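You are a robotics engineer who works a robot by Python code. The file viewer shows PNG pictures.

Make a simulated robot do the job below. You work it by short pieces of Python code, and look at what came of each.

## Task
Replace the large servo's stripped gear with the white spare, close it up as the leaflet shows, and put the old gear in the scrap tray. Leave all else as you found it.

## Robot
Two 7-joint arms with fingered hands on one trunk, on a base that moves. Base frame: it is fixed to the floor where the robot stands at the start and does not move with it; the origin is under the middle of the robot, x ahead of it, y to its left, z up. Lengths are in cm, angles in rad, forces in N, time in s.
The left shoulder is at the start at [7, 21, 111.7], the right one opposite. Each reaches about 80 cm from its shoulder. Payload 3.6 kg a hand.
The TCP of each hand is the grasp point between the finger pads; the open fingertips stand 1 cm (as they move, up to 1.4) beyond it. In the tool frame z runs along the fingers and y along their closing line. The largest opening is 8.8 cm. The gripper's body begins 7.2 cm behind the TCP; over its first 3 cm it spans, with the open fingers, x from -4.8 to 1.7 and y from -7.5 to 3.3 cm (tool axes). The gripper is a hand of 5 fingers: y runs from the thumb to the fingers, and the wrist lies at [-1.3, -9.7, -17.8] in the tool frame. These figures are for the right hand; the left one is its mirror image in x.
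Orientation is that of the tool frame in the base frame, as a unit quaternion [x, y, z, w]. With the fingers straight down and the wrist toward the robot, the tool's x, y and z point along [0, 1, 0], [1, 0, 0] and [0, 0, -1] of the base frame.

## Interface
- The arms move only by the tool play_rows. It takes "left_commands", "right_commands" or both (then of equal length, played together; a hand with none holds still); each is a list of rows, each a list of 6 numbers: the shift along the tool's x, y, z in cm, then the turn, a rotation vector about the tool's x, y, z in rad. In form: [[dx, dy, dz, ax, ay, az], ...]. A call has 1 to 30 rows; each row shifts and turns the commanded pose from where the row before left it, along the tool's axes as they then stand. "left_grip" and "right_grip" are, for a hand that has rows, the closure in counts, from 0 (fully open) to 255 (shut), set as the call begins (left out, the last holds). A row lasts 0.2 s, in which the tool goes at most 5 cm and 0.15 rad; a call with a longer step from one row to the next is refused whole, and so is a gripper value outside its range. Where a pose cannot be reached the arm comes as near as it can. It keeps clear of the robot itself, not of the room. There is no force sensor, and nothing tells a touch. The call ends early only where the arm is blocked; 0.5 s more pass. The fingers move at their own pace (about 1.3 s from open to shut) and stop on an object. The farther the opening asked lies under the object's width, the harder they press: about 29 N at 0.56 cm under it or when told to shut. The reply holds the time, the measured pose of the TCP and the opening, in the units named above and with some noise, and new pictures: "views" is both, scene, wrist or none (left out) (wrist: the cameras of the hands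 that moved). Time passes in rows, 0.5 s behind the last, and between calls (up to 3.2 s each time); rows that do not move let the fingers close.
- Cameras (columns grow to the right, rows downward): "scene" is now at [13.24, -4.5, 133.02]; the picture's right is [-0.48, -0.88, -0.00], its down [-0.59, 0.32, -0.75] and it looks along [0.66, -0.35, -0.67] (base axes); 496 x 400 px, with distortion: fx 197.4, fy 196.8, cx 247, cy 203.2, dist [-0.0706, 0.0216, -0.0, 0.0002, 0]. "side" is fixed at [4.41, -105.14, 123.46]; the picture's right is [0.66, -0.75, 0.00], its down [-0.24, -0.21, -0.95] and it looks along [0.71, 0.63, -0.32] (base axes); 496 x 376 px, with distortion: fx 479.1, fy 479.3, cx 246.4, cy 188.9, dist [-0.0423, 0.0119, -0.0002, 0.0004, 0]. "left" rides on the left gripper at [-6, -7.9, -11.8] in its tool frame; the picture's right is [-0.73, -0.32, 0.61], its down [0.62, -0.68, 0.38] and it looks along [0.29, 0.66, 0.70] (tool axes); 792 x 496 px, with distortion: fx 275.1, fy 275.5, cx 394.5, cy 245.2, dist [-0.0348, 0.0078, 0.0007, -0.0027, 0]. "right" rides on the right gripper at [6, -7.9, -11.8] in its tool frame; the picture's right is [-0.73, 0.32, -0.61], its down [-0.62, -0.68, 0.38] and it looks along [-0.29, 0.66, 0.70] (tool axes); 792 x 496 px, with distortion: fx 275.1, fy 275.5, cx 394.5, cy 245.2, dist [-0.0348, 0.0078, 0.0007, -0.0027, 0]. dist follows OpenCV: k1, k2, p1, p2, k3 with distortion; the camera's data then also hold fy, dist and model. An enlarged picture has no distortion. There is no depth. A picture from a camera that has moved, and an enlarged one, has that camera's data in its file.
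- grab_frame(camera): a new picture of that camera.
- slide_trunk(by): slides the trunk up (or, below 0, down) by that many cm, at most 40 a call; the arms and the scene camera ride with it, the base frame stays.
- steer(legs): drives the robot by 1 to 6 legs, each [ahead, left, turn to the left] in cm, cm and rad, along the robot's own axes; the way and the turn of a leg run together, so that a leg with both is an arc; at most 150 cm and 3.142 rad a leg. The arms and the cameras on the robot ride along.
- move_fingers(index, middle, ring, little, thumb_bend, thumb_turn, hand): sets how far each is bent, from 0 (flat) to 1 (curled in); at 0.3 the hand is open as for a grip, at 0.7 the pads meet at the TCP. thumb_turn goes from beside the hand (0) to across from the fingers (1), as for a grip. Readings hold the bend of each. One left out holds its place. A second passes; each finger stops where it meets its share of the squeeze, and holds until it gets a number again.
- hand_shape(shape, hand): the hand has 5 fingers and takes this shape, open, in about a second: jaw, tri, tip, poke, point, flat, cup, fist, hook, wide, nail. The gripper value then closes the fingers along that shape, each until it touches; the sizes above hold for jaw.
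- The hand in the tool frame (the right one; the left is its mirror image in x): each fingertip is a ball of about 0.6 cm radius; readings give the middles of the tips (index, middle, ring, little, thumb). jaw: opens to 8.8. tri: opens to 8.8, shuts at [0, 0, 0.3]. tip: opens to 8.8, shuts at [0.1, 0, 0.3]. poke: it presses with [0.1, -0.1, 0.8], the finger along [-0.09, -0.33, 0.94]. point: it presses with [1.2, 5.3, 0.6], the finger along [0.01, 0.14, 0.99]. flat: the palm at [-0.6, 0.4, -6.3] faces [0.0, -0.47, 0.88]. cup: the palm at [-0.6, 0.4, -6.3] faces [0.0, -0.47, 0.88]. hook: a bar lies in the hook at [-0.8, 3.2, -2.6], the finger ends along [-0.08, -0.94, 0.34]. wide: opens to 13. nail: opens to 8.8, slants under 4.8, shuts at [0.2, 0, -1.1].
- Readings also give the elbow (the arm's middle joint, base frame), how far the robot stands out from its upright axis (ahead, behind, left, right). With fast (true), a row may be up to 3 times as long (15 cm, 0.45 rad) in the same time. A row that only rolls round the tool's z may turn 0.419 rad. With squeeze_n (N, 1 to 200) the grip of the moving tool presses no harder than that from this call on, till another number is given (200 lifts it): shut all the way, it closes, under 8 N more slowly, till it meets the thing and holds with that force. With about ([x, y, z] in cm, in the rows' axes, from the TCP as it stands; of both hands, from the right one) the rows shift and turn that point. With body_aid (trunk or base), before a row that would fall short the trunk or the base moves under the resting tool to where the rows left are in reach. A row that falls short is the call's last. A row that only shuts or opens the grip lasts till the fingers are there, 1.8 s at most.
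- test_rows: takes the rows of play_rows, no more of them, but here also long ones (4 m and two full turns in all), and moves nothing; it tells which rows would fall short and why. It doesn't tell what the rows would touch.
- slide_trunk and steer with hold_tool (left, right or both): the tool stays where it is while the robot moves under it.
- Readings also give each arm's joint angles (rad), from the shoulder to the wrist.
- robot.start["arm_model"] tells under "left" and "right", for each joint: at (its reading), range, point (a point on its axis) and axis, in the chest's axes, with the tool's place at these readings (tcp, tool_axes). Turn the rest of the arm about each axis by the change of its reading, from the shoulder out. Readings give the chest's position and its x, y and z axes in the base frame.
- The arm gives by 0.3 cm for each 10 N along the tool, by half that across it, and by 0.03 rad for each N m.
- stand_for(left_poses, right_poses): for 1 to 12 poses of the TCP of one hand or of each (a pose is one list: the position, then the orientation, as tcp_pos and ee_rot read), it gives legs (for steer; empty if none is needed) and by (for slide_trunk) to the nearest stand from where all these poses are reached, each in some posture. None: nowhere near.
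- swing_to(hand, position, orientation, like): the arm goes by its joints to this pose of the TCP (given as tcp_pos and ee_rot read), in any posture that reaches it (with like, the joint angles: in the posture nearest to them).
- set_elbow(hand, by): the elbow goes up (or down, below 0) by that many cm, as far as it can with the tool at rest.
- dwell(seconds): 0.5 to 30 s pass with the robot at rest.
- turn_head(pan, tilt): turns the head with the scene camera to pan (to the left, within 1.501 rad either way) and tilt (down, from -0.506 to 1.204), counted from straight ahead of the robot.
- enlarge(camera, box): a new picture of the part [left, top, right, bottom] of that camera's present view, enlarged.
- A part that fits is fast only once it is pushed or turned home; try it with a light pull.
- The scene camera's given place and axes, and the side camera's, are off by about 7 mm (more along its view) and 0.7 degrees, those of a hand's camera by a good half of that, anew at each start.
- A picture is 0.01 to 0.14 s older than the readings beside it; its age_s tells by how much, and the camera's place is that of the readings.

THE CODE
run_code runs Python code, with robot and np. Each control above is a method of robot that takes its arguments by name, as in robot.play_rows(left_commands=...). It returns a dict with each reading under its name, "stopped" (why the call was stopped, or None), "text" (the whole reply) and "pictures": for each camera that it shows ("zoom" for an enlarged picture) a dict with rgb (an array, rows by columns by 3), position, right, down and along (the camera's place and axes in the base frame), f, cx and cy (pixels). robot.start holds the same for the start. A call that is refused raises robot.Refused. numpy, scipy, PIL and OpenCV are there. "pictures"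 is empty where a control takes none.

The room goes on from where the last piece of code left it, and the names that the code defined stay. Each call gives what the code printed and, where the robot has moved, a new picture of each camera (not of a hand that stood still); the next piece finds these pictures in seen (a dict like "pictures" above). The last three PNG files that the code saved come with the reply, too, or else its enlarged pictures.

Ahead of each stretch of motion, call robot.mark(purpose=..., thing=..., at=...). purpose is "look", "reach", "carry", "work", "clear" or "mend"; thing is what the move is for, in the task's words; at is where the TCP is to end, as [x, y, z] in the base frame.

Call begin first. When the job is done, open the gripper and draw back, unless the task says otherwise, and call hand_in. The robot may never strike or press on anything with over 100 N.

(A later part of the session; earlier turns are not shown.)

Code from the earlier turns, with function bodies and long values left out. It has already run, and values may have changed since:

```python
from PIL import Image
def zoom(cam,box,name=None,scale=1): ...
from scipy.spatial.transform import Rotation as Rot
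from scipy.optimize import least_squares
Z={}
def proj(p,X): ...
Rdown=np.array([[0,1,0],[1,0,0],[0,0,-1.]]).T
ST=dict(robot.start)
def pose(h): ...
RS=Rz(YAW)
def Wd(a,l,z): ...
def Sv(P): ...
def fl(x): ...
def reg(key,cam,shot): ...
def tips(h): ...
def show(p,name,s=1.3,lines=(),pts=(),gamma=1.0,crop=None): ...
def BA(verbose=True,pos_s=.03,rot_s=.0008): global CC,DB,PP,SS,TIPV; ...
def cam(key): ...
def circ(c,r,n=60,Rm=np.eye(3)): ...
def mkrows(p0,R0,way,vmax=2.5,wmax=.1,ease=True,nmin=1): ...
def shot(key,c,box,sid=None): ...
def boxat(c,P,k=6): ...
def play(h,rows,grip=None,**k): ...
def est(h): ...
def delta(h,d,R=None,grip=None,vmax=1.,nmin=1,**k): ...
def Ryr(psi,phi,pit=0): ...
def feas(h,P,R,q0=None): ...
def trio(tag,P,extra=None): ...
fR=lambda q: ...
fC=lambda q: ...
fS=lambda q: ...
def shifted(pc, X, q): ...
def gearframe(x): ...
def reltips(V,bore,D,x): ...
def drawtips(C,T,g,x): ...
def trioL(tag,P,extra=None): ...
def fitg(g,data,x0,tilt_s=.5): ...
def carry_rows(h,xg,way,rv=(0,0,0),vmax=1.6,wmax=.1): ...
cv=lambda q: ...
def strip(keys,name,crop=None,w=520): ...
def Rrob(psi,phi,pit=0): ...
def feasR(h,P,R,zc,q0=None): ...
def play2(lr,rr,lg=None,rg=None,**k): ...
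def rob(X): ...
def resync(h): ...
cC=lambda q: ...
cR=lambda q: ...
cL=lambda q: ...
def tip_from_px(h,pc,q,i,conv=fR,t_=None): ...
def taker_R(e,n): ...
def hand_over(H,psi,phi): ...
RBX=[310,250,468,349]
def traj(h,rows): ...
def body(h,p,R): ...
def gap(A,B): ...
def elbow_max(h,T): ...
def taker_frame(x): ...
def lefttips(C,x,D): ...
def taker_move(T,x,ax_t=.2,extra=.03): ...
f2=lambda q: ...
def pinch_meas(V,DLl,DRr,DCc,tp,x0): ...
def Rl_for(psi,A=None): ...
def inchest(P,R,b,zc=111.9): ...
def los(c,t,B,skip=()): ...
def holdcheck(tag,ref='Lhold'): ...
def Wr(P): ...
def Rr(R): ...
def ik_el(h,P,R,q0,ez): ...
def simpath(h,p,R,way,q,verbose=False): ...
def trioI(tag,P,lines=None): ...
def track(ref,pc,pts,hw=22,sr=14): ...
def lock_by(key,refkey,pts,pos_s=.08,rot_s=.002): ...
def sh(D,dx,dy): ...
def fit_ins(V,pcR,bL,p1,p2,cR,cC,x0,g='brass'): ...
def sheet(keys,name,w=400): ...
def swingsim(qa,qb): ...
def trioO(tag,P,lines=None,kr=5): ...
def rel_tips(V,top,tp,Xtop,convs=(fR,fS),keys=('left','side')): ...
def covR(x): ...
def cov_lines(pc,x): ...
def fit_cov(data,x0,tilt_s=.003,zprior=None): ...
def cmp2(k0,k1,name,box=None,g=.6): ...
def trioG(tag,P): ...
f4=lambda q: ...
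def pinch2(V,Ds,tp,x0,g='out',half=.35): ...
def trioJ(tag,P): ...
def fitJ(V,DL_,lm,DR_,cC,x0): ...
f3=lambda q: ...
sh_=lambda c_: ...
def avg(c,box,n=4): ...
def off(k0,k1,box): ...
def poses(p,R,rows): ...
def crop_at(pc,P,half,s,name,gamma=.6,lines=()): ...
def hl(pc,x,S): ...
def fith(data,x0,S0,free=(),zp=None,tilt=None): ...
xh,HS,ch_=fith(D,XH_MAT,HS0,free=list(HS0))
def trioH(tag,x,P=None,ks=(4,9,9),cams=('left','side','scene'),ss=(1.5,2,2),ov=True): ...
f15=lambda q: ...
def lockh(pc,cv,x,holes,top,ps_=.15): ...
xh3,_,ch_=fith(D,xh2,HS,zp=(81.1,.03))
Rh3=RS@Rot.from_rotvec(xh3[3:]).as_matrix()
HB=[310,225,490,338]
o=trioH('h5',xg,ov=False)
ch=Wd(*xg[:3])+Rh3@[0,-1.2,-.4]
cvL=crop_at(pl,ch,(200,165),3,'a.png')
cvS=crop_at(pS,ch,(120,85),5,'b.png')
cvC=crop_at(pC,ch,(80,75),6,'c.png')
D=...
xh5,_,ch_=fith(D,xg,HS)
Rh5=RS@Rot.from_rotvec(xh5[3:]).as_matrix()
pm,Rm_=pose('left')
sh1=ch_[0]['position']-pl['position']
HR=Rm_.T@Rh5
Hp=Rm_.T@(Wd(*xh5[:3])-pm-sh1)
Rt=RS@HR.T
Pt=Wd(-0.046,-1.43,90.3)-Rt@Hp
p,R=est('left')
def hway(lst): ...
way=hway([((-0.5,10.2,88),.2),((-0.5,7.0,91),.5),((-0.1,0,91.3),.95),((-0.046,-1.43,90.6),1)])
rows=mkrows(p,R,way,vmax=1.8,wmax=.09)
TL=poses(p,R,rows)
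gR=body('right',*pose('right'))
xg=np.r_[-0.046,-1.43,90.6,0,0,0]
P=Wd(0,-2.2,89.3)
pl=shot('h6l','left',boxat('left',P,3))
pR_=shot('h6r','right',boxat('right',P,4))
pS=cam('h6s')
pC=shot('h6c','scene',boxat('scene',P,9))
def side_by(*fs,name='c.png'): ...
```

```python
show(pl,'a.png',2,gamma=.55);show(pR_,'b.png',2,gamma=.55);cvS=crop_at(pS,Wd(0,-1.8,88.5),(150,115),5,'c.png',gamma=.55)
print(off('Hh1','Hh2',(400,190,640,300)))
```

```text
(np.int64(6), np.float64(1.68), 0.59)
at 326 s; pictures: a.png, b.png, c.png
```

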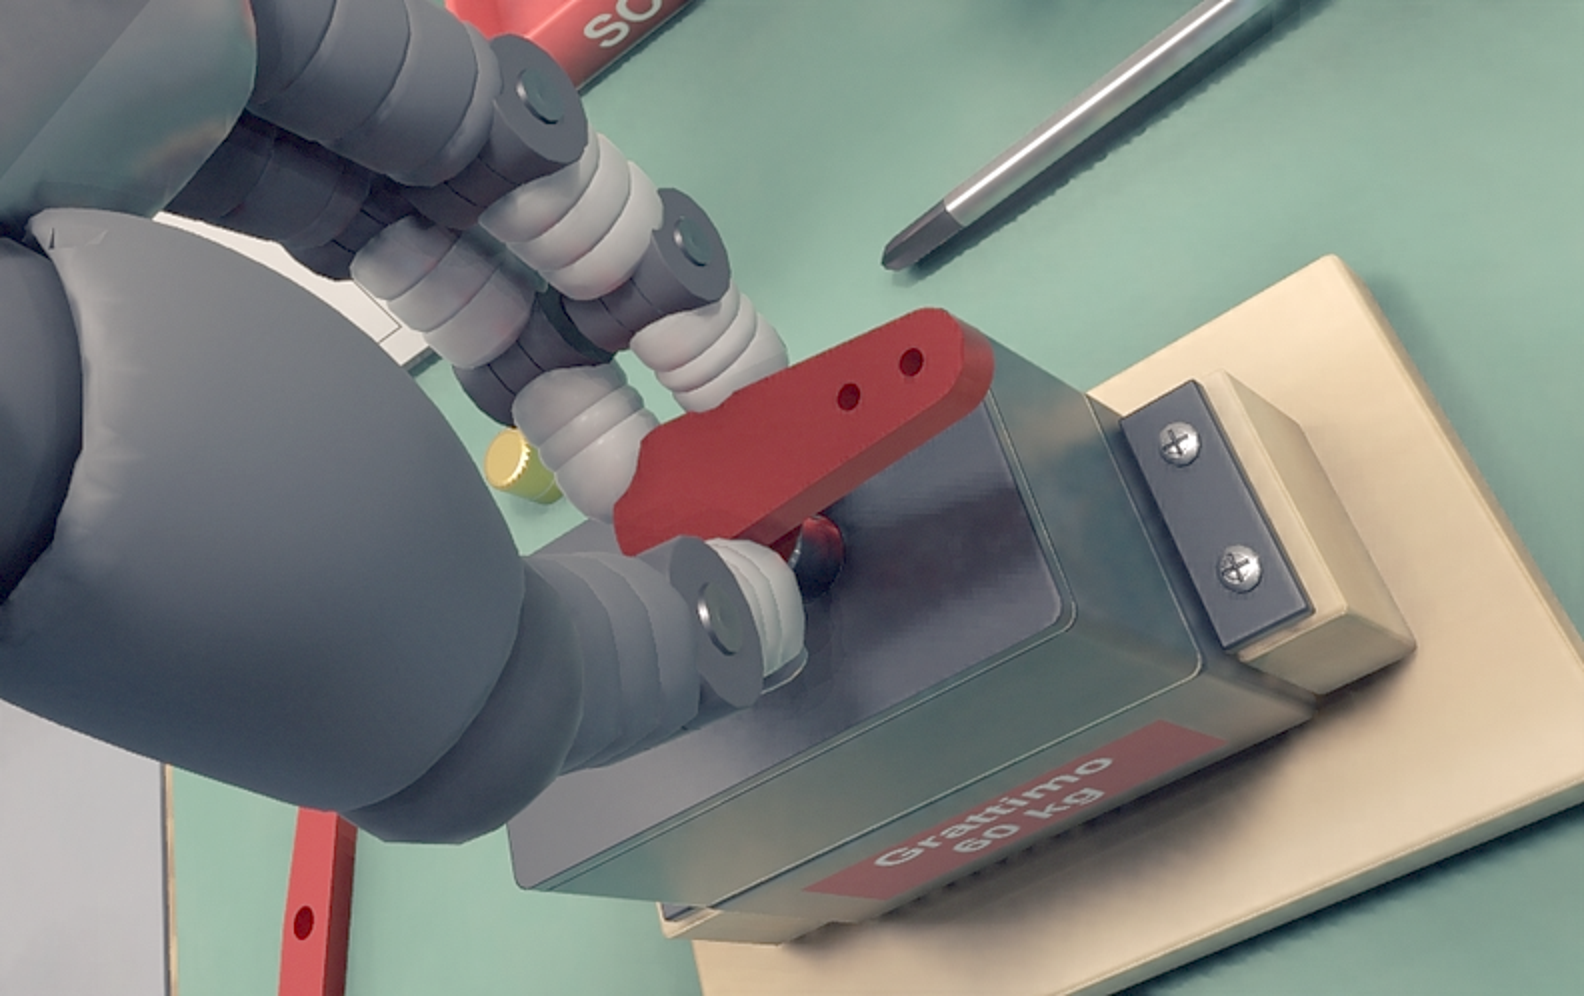

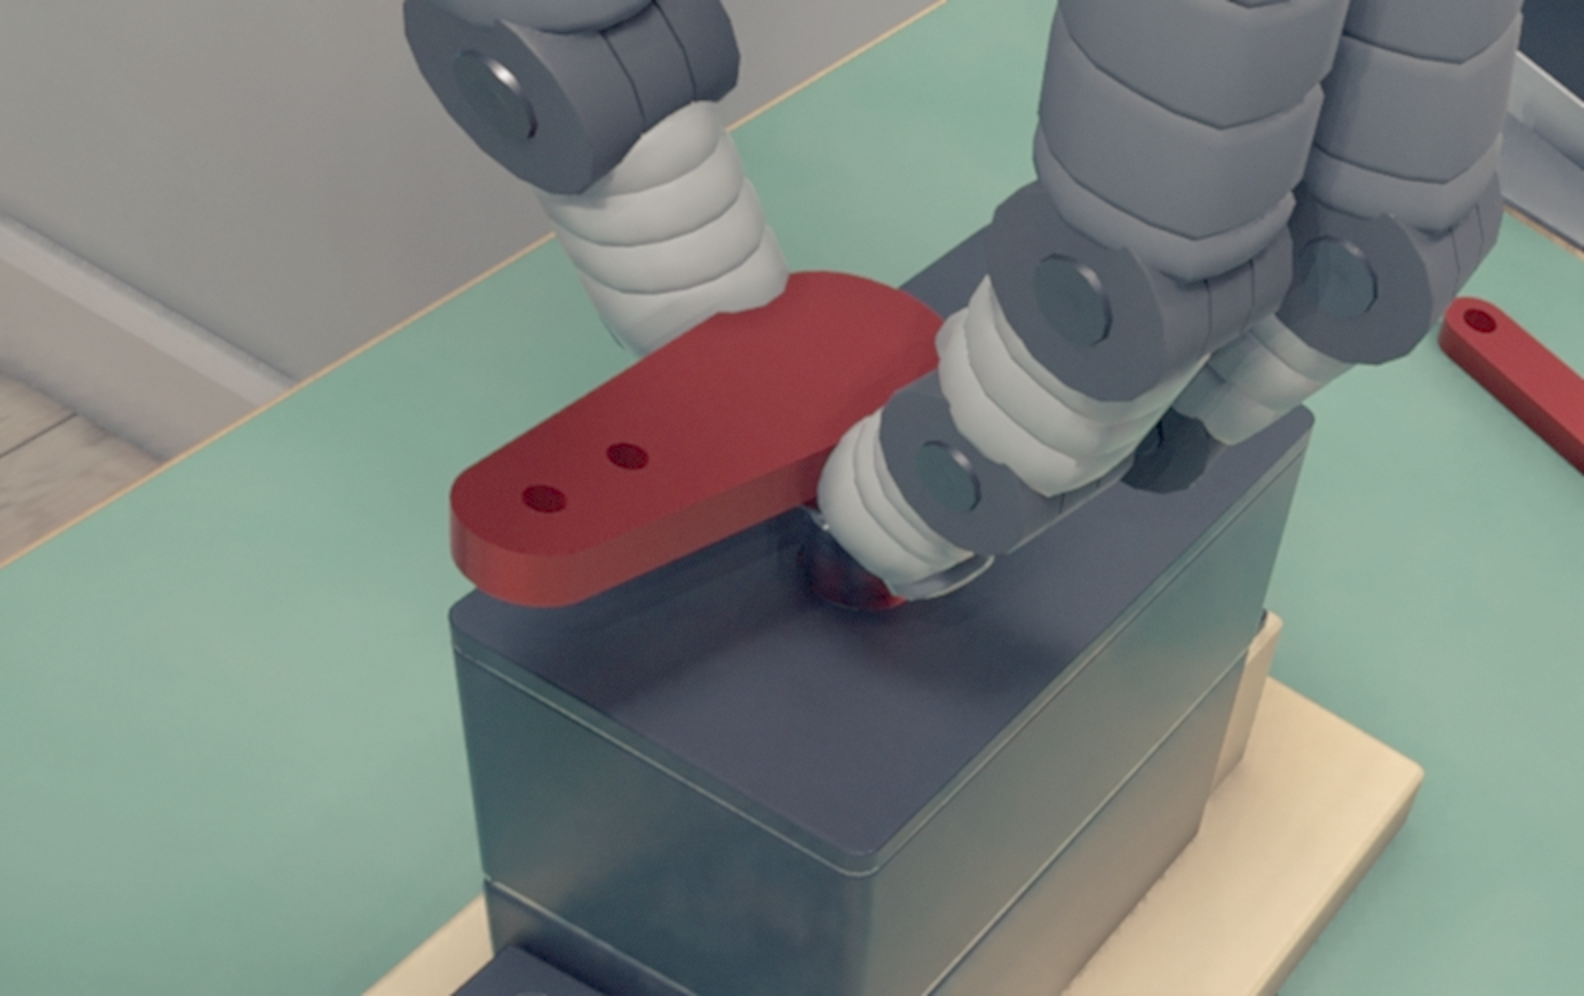

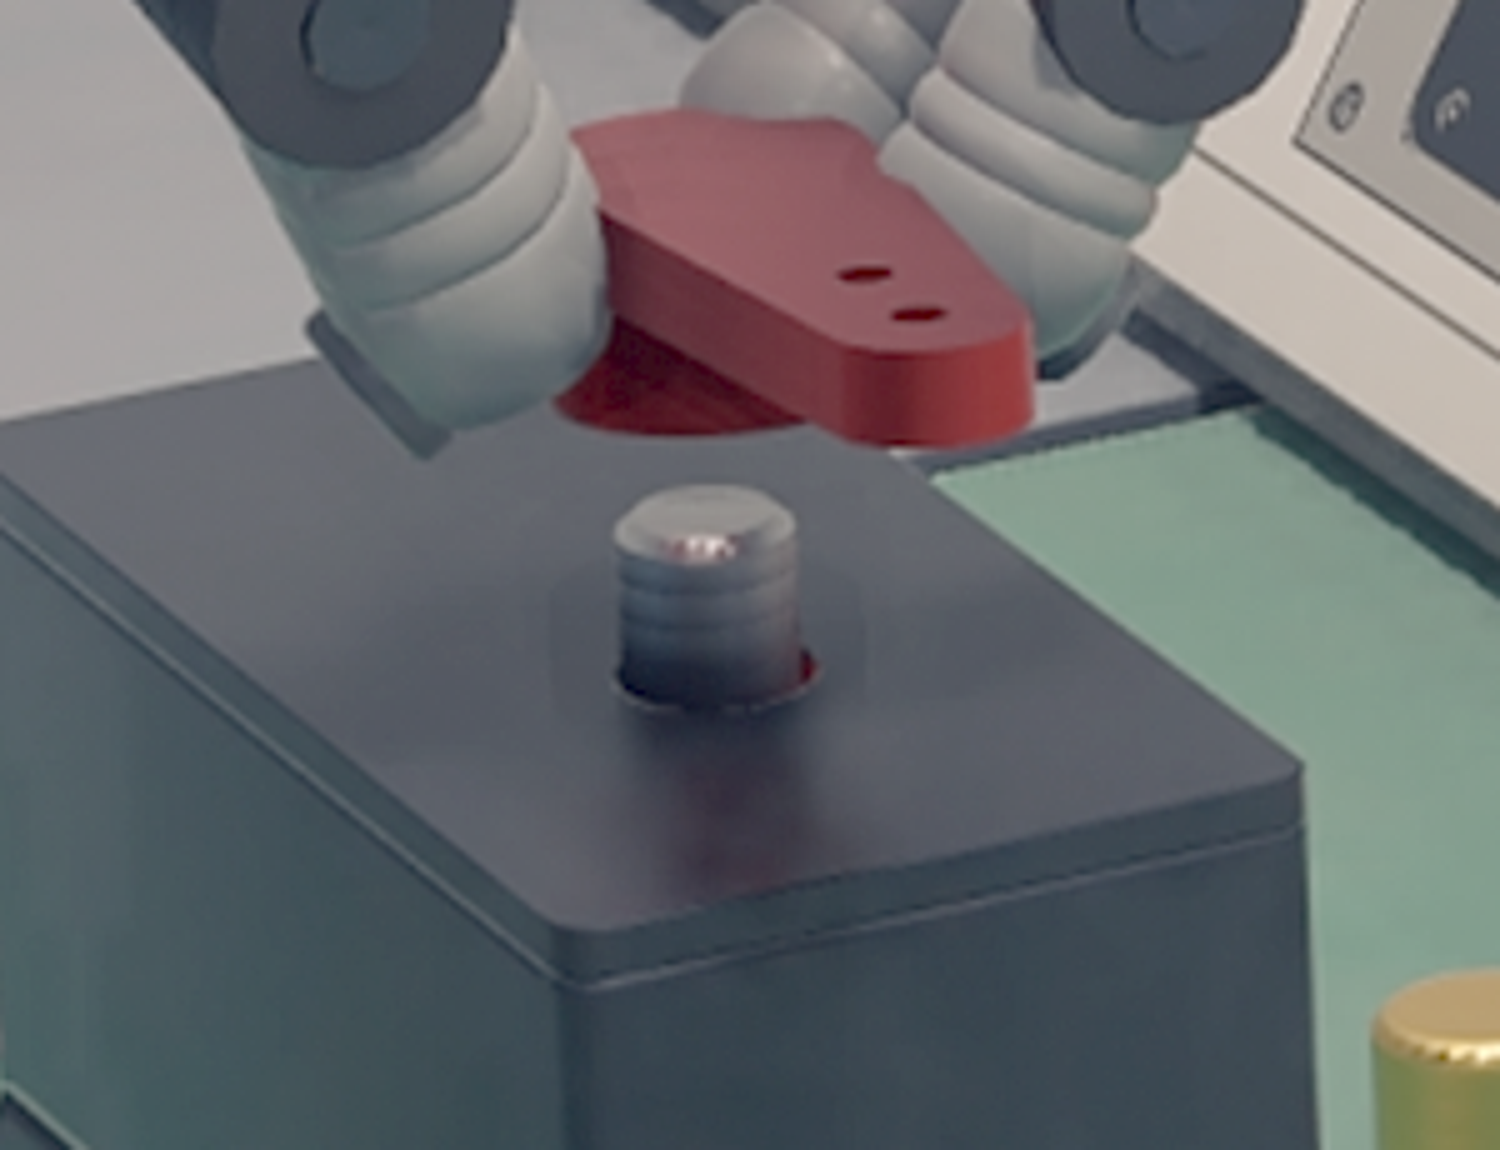

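View d.png

```text
The path d.png is not an absolute path, it should start with `/`. Maybe you meant /d.png?
```

```python
XC=np.r_[-0.045,-0.34,87.97,0,0,0];PP['shT']=Wd(-0.046,-1.426,88.75)
def lockc(pc,cv,cov,lm,ps_=.2,sg=.7,rs=.004):
    def mk(z):
        p=dict(pc);Q=Rot.from_rotvec(z[3:]).as_matrix();p['position']=np.array(pc['position'])+z[:3]
        for k in ('right','down','along'): p[k]=Q@np.array(pc[k])
        return p
    def f(z):
        p=mk(z);L=cov_lines(p,XC);r_=[]
        for k,q in cov.items():
            a,b=L[k][0],L[k][-1];nn=np.array([a[1]-b[1],b[0]-a[0]]);nn/=np.linalg.norm(nn);r_+=[(np.array(cv(w))-a)@nn/sg for w in q]
        for k,q in lm.items(): r_+=list(1.5*(proj(p,PP[k])-cv(q))/sg)
        return np.r_[r_,z[:3]/ps_,z[3:]/rs]
    s=least_squares(f,np.zeros(6),loss='soft_l1');print('lock',(s.x[:3]@RS).round(2),s.x[3:].round(3),'res',s.fun[:-6].round(1));return mk(s.x)
plk=lockc(pl,f2,{'tF':[(560,868),(800,748),(1040,632)],'tR':[(1000,430),(1055,585)],'tL':[(508,830),(515,870)],'bF':[(740,892),(950,792),(1180,682)]},{'scrFR':(1239,568),'scrBR':(1179,443)})
prk=lockc(pR_,f2,{'tF':[(470,595),(905,285),(985,225)],'tR':[(480,650),(650,745),(830,848)],'tB':[(900,833),(1100,630),(1300,432)],'bR':[(500,888),(660,990)],'bB':[(940,988),(1100,815),(1240,660)]},{})
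psk=lockc(pS,cvS,{'tF':[(20,490),(300,725),(530,910)],'tR':[(650,922),(950,850),(1270,782)],'tB':[(950,500),(1280,745)]},{'shT':(706,515)},ps_=.1,rs=.0005)
D=[(plk,f2,dict(holes=[(848,397),(910,362)],top=[(614,520),(622,550),(680,420),(790,365),(905,313),(935,308),(960,325),(965,360),(940,400),(850,455),(740,530)],low=[(993,365),(975,405),(900,458),(790,532)]),{},.03,.8),
   (prk,f2,dict(holes=[(627,456),(544,498)],top=[(451,495),(470,467),(640,360),(820,271),(880,281),(935,312),(470,535),(530,555),(590,547),(700,505),(825,458)],low=[(460,570),(500,600),(555,606),(610,588),(720,545),(810,505)]),{},.03,.8),
   (psk,cvS,dict(holes=[(865,273),(918,314)],top=[(575,130),(680,108),(850,125),(920,195),(1020,300),(1000,335),(920,352),(845,342),(720,275),(610,215)],low=[(1030,425),(930,448),(850,440),(720,375),(615,318)],hub=[(560,408),(620,430),(700,435),(790,424)]),{},.015,.6)]
xh6,_,ch_=fith(D,xg,HS)
def hubb(x): return x[:3]+Rot.from_rotvec(x[3:]).as_matrix()@[0,0,-HS['H']]
print('hub bottom',hubb(xh6))
shl=lambda pc:[proj(pc,Wd(-0.046,-1.426,z_)+circ([0,0,0],r_,40)) for z_,r_ in ((88.75,.3),(88.65,.39),(87.97,.39))]
show(ch_[0],'a.png',1.5,gamma=.55,lines=hl(ch_[0],xh6,HS)[0]+list(cov_lines(ch_[0],XC).values())+shl(ch_[0]));show(ch_[1],'b.png',1.5,gamma=.55,lines=hl(ch_[1],xh6,HS)[0]+list(cov_lines(ch_[1],XC).values())+shl(ch_[1]))
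crop_at(ch_[2],Wd(0,-1.8,88.5),(150,115),4,'c.png',gamma=.55,lines=hl(ch_[2],xh6,HS)[0]+list(cov_lines(ch_[2],XC).values())+shl(ch_[2]))
pm,Rm_=pose('left');Rh6=RS@Rot.from_rotvec(xh6[3:]).as_matrix();print('in tool',np.degrees(Rot.from_matrix(Rm_.T@Rh6@Rdown).as_rotvec()))
```

```text
lock [0.03 0.12 0.02] [-0.001  0.002 -0.002] res [-1.4 -0.4  3.1  3.9 -0.1 -0.2  0.5  1.6  1.2  0.4  0.8  0.2  0.7  0.9]
lock [-0.04  0.13 -0.29] [0.002 0.007 0.   ] res [ 1.4 -1.3 -0.1  0.7 -0.4 -0.  -0.8  1.6  1.5 -6.4  1.7 -0.5 -1.1  0.1]
lock [0.03 0.03 0.03] [ 0.  0. -0.] res [-0.2  1.9  1.8  0.7 -1.  -0.3 -1.4 -1.3 -0.1 -0.4]
horn top [-0.044 -1.595 90.515] zyx deg [-5.2  1.5 -4.5] up [0.033 0.076 0.997] rms 1.06 sd [0.018 0.026 0.019 0.002 0.009 0.004] 
 shape {'r': np.float64(0.752), 'rt': np.float64(0.446), 'L': np.float64(3.016), 'h1': np.float64(2.21), 'h2': np.float64(2.906), 't': np.float64(0.442), 'H': np.float64(1.086), 'rh': np.float64(0.73)} cam shifts [[0.0, 0.01, 0.01], [0.0, -0.01, 0.02], [-0.0, -0.0, -0.01]]
hub bottom [-0.08  -1.677 89.433]
in tool [ 3.213 -5.123 12.073]
at 326 s; pictures: a.png, b.png, c.png
```

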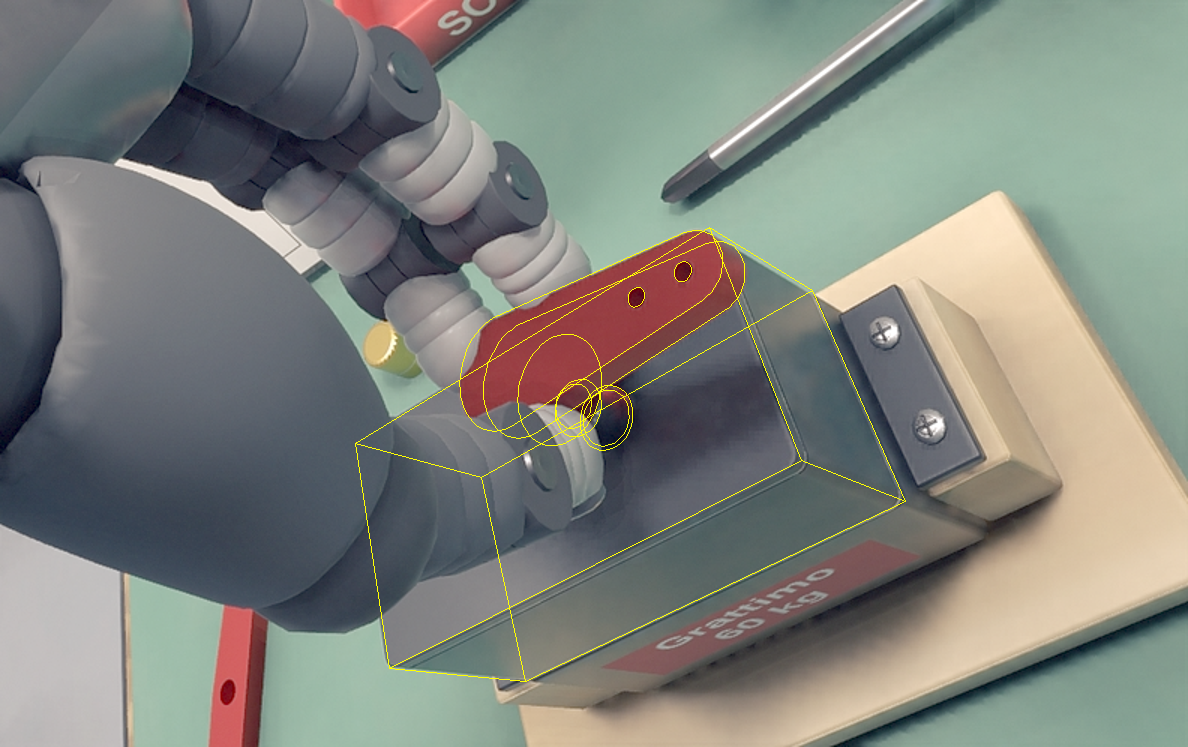

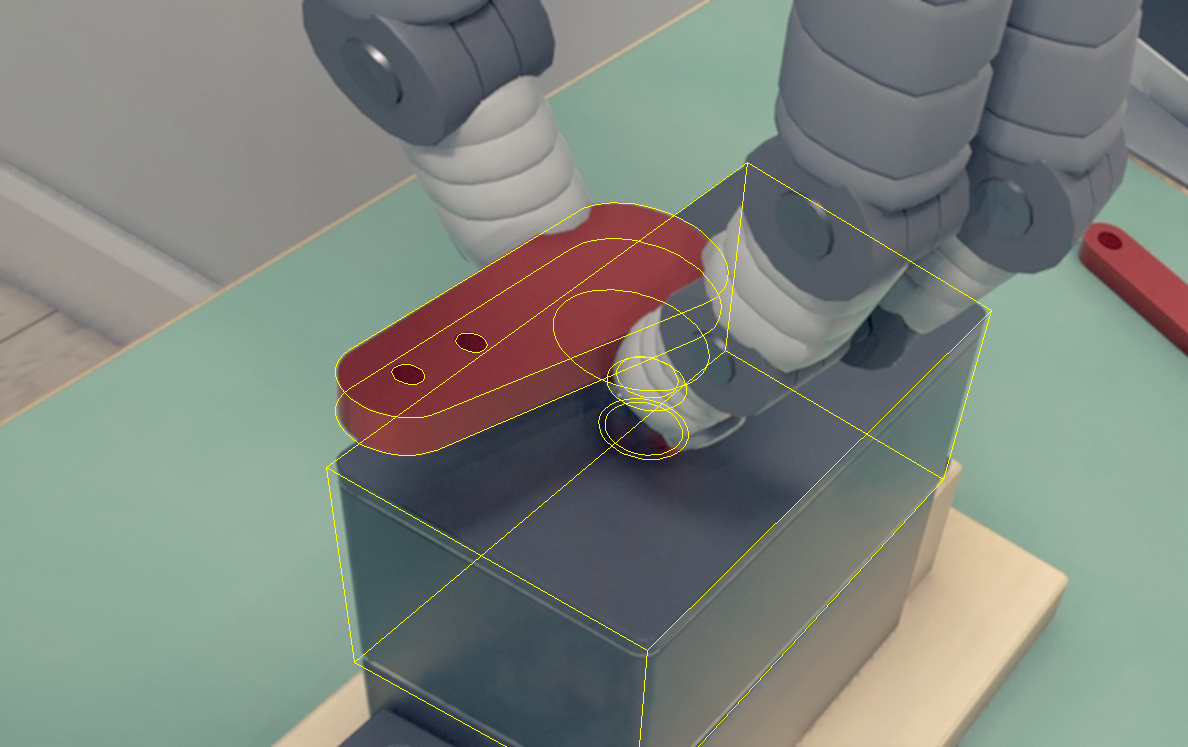

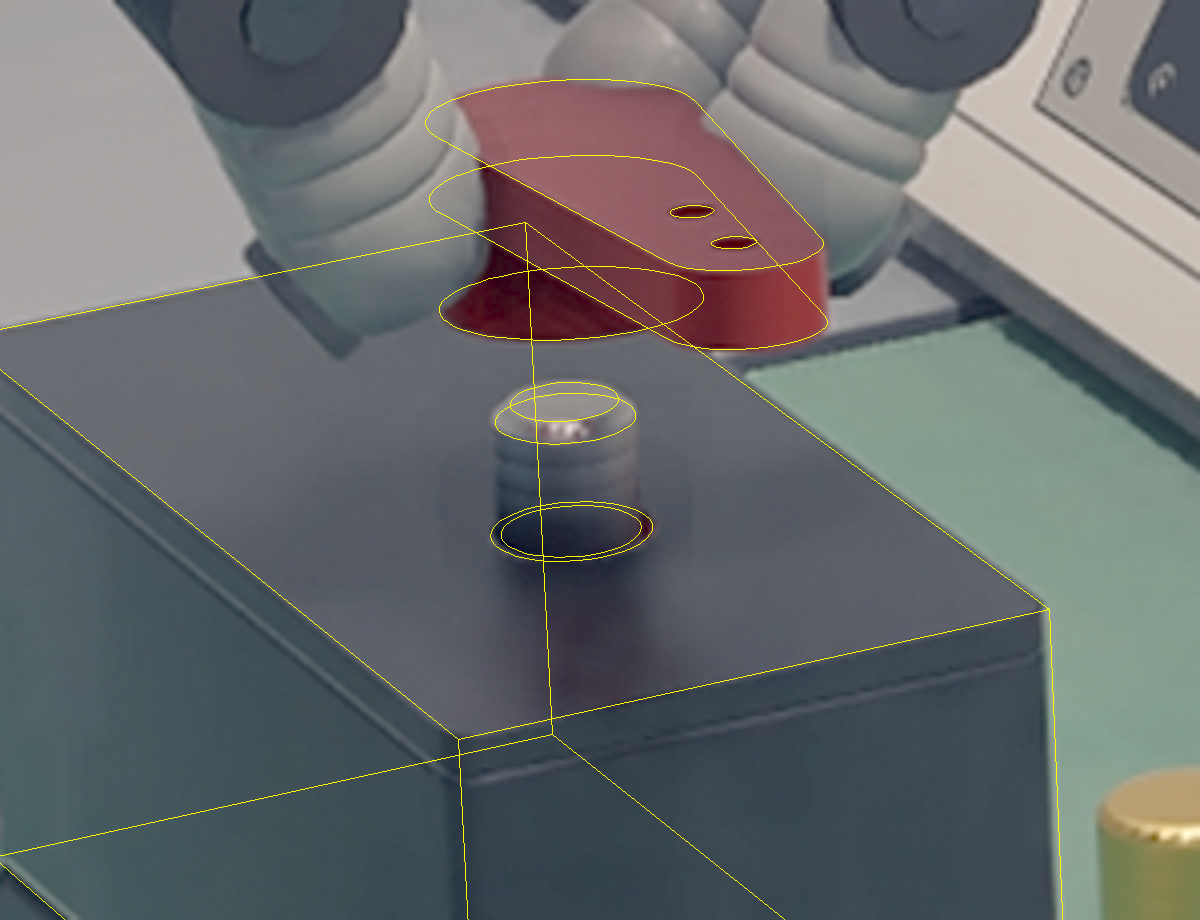

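```python
def horn_to(x,goal,n=4,frac=1.):
    p,R=est('left');pm,_=pose('left');hb=Wd(*hubb(x));rv=-frac*np.array(x[3:]);Q=RS@Rot.from_rotvec(rv).as_matrix()@RS.T
    p1=p+(Wd(*goal)+Q@(pm-hb)-pm)
    return mkrows(p,R,[(p1,Q@R)],vmax=1,nmin=n)
rows=horn_to(xh6,(-0.046,-1.426,89.0),3)
t=robot.test_rows(left_commands=rows)['text'];print(t)
if t.startswith('every'):
    r=play('left',rows)
    def look4(tag):
        global pl,pR_,pS,cvS
        P=Wd(0,-2.2,89.3)
        pl=shot(tag+'l','left',boxat('left',P,3));pR_=shot(tag+'r','right',RBX);Z[tag+'s']=avg('side',SBX,2);reg(tag+'s','side','S');pS=cam(tag+'s')
        show(pl,'a.png',2,gamma=.55);show(pR_,'b.png',2,gamma=.55);cvS=crop_at(pS,Wd(0,-1.8,88.5),(150,115),5,'c.png',gamma=.55)
    RBX=boxat('right',Wd(0,-2.2,89.3),4);SBX=boxat('side',Wd(0,-2.2,89.3),9)
    look4('h7')
```

```text
every row is in reach
left fingertips at the last pose, as now bent (base frame): [[61.3, -34.5, 89.9], [61.4, -32.9, 90.0], [59.8, -32.0, 95.8], [59.9, -31.0, 96.3], [59.3, -33.5, 89.8]]
left t 327.2 tcp [ 0.22  -1.443 90.11 ] rot [ 0.084 -0.059  0.211] w 0.74 q [1.508, 0.412, -1.634, 1.831, 0.771, -1.421, 1.386]
   tips [[-0.67, 0.85, 0.27], [0.79, 0.67, 0.29], [2.05, -0.43, -5.5], [3.11, -0.35, -5.96], [0.12, -1.29, 0.34]] [0.68, 0.69, 1.0, 1.0, 0.64, 1.0]
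   tipsS [[1.2, -1.9, 89.85], [0.72, -0.51, 89.93], [-1.05, -1.56, 89.69]]
   meas-cmd [ 0.001 -0.092 -0.113 -0.008 -0.003 -0.001] mean [ 0.003 -0.074 -0.032 -0.004 -0.004 -0.002]
at 327 s; pictures: scene, left, side, a.png, b.png, c.png
```

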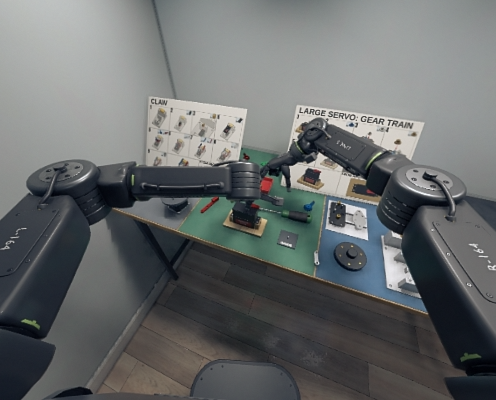

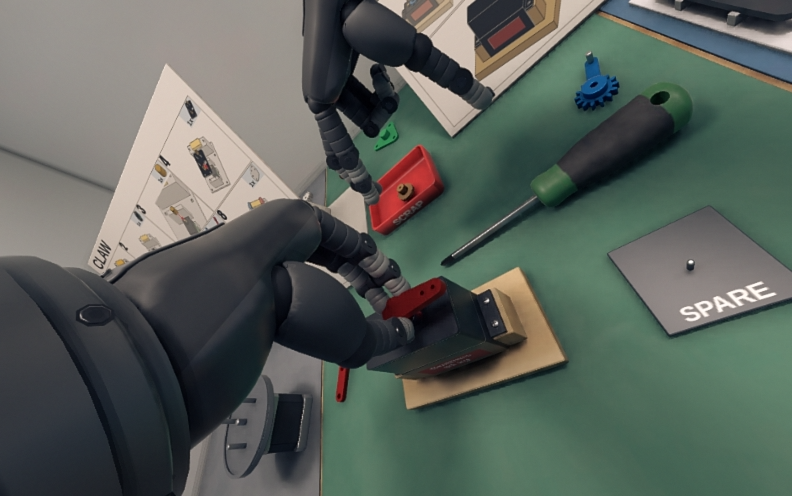

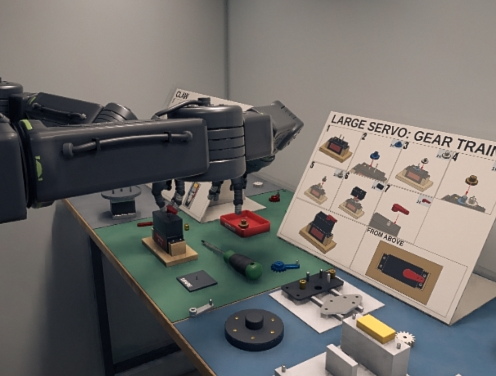

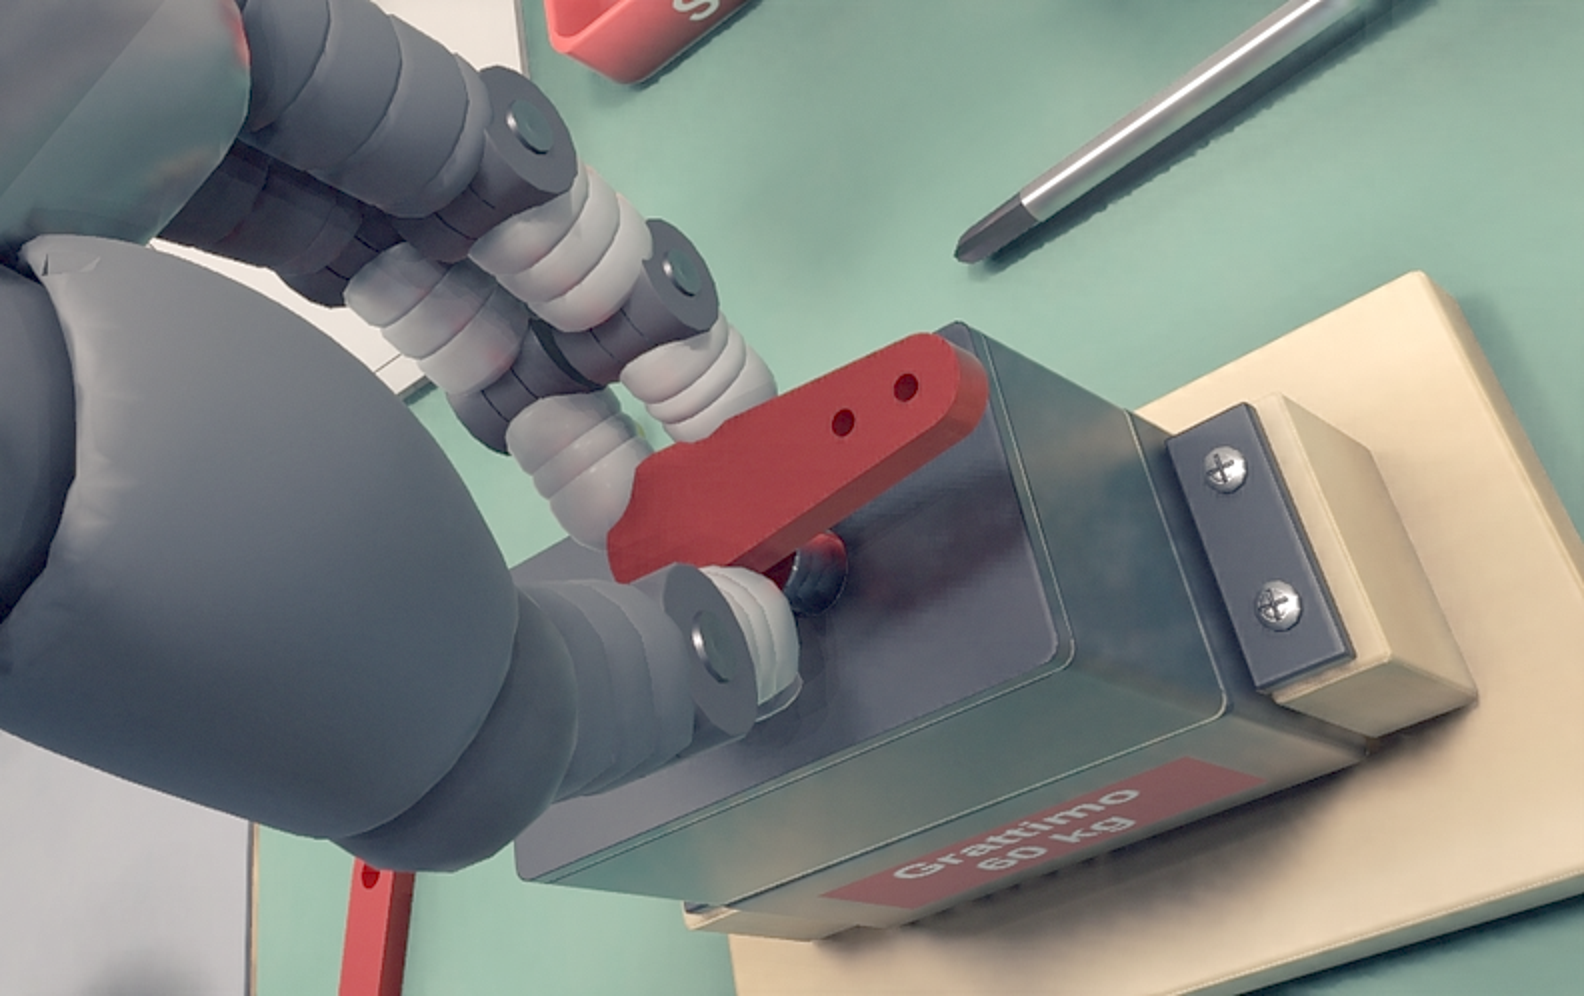

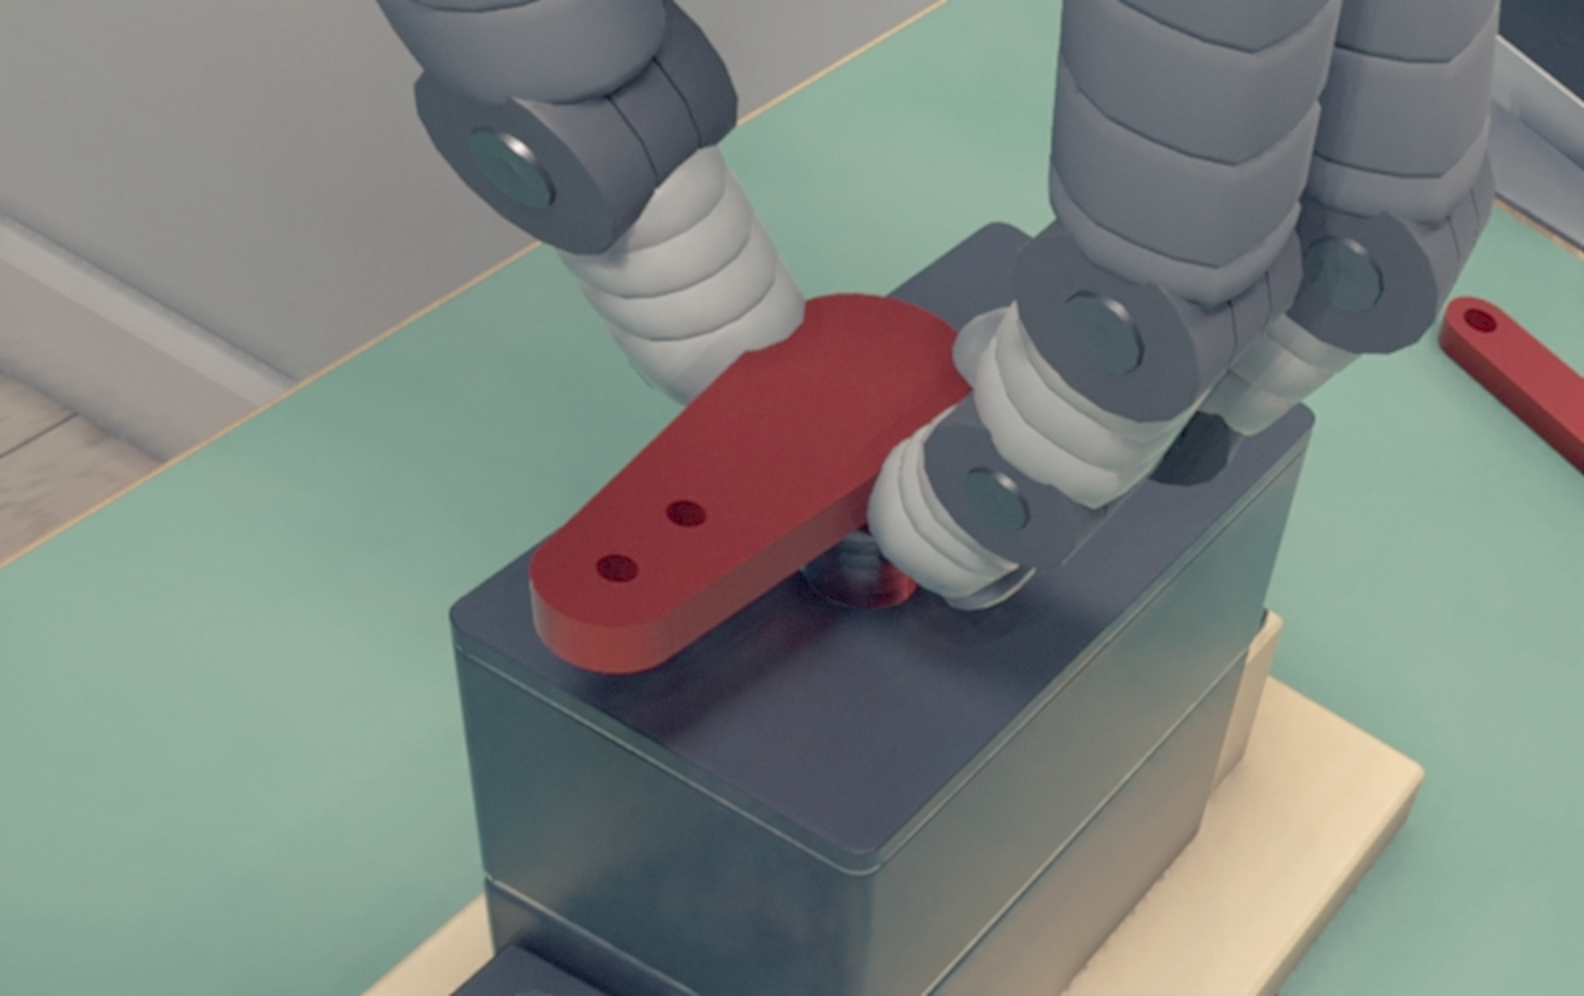

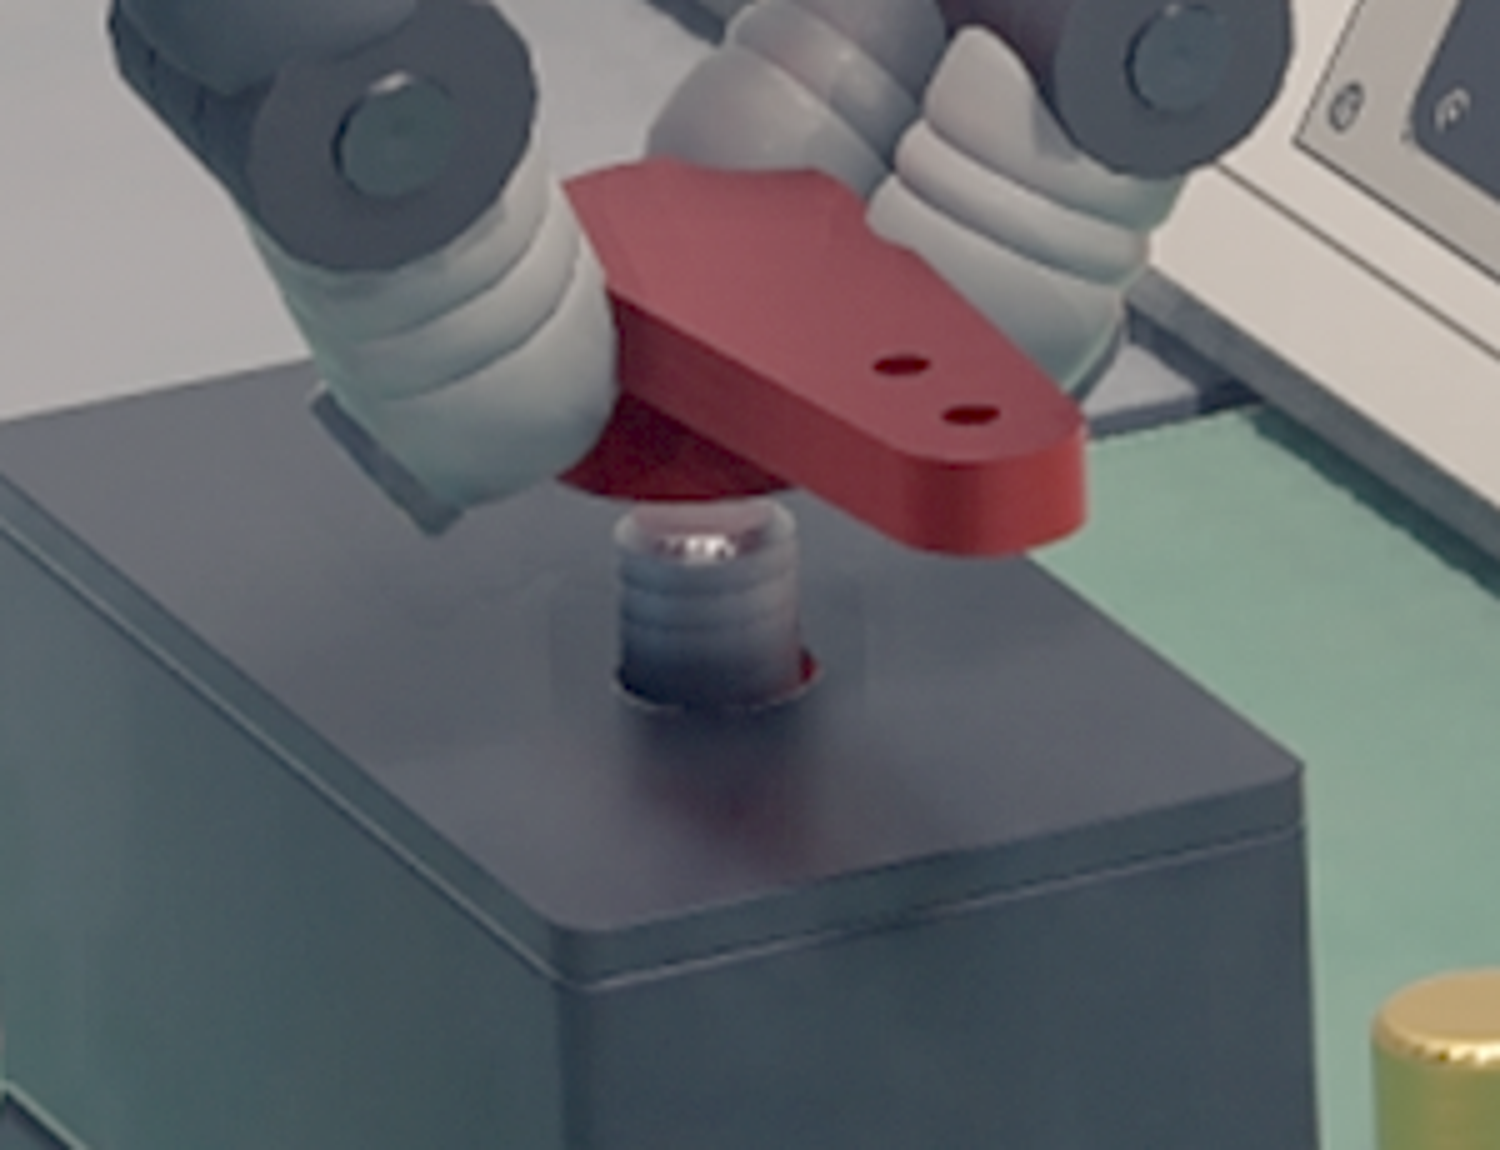

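```python
def reuse(pk,pnew):
    p=dict(pk);p['rgb']=pnew['rgb'];print('intr',[round(pnew[k]-pk[k],2) for k in ('f','cx','cy')])
    for k in ('f','cx','cy'): p[k]=pnew[k]
    return p
plk=lockc(pl,f2,{'tF':[(560,862),(800,762),(1040,666)],'tR':[(1000,440),(1055,630)],'tL':[(515,850)],'bF':[(760,897),(970,812),(1205,720)]},{'scrFR':(1279,605),'scrBR':(1224,468)})
prk2=lockc(pR_,f2,{'tF':[(470,595),(905,285),(985,225)],'tR':[(480,650),(650,745),(830,848)],'tB':[(900,833),(1100,630),(1300,432)],'bR':[(500,888),(660,985)],'bB':[(940,988),(1100,815),(1240,660)]},{})
psk2=reuse(psk,pS)
D=[(plk,f2,dict(holes=[(843,422),(905,387)],top=[(607,548),(614,576),(665,450),(780,393),(900,338),(928,333),(953,350),(959,385),(935,425),(850,478),(730,560)],low=[(988,390),(970,432),(900,480),(790,555)]),{},.03,.8),
   (prk2,f2,dict(holes=[(686,513),(617,568)],top=[(530,575),(545,542),(690,402),(850,293),(910,303),(955,328),(555,610),(610,626),(665,613),(760,550),(870,482)],low=[(540,640),(580,667),(625,672),(670,658),(770,590),(860,530)]),{},.03,.8),
   (psk2,cvS,dict(holes=[(901,365),(970,414)],top=[(565,183),(660,158),(830,175),(920,255),(1070,398),(1060,442),(970,462),(900,450),(760,372),(615,295)],low=[(1083,525),(985,557),(905,545),(790,483),(625,392)],hub=[(560,478),(620,496),(700,500),(780,490)]),{},.015,.6)]
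xh7,_,ch_=fith(D,np.r_[-.05,-1.43,90.1,0,0,0],HS)
print('hub bottom',hubb(xh7))
show(ch_[0],'a.png',1.5,gamma=.55,lines=hl(ch_[0],xh7,HS)[0]+shl(ch_[0]));show(ch_[1],'b.png',1.5,gamma=.55,lines=hl(ch_[1],xh7,HS)[0]+shl(ch_[1]))
crop_at(ch_[2],Wd(0,-1.8,88.5),(150,115),4,'c.png',gamma=.55,lines=hl(ch_[2],xh7,HS)[0]+shl(ch_[2]))
pm,Rm_=pose('left');Rh6=RS@Rot.from_rotvec(xh7[3:]).as_matrix();print('in tool',np.degrees(Rot.from_matrix(Rm_.T@Rh6@Rdown).as_rotvec()))
```

```text
lock [0.08 0.01 0.02] [-0.002  0.001 -0.005] res [-2.2 -0.7  3.4  0.4  0.3  0.2  4.3  1.2 -0.2  0.  -0.2  2.   0.9]
lock [-0.    0.16 -0.21] [-0.002  0.009  0.001] res [ 2.5 -1.1 -0.   1.  -0.1  0.3 -0.9  1.4  1.1 -4.8  0.1 -0.5 -1.2 -0. ]
intr [0.0, 0.0, 0.0]
horn top [-0.026 -1.364 90.149] zyx deg [ 0.6 -0.5  0.1] up [-0.009 -0.001  1.   ] rms 0.69 sd [0.018 0.032 0.019 0.002 0.009 0.003] 
 shape {'r': np.float64(0.752), 'rt': np.float64(0.446), 'L': np.float64(3.016), 'h1': np.float64(2.21), 'h2': np.float64(2.906), 't': np.float64(0.442), 'H': np.float64(1.086), 'rh': np.float64(0.73)} cam shifts [[0.01, 0.03, 0.02], [0.02, -0.05, 0.0], [-0.01, 0.0, -0.0]]
hub bottom [-0.016 -1.363 89.063]
in tool [ 2.887 -4.749 11.442]
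at 327 s; pictures: a.png, b.png, c.png
```

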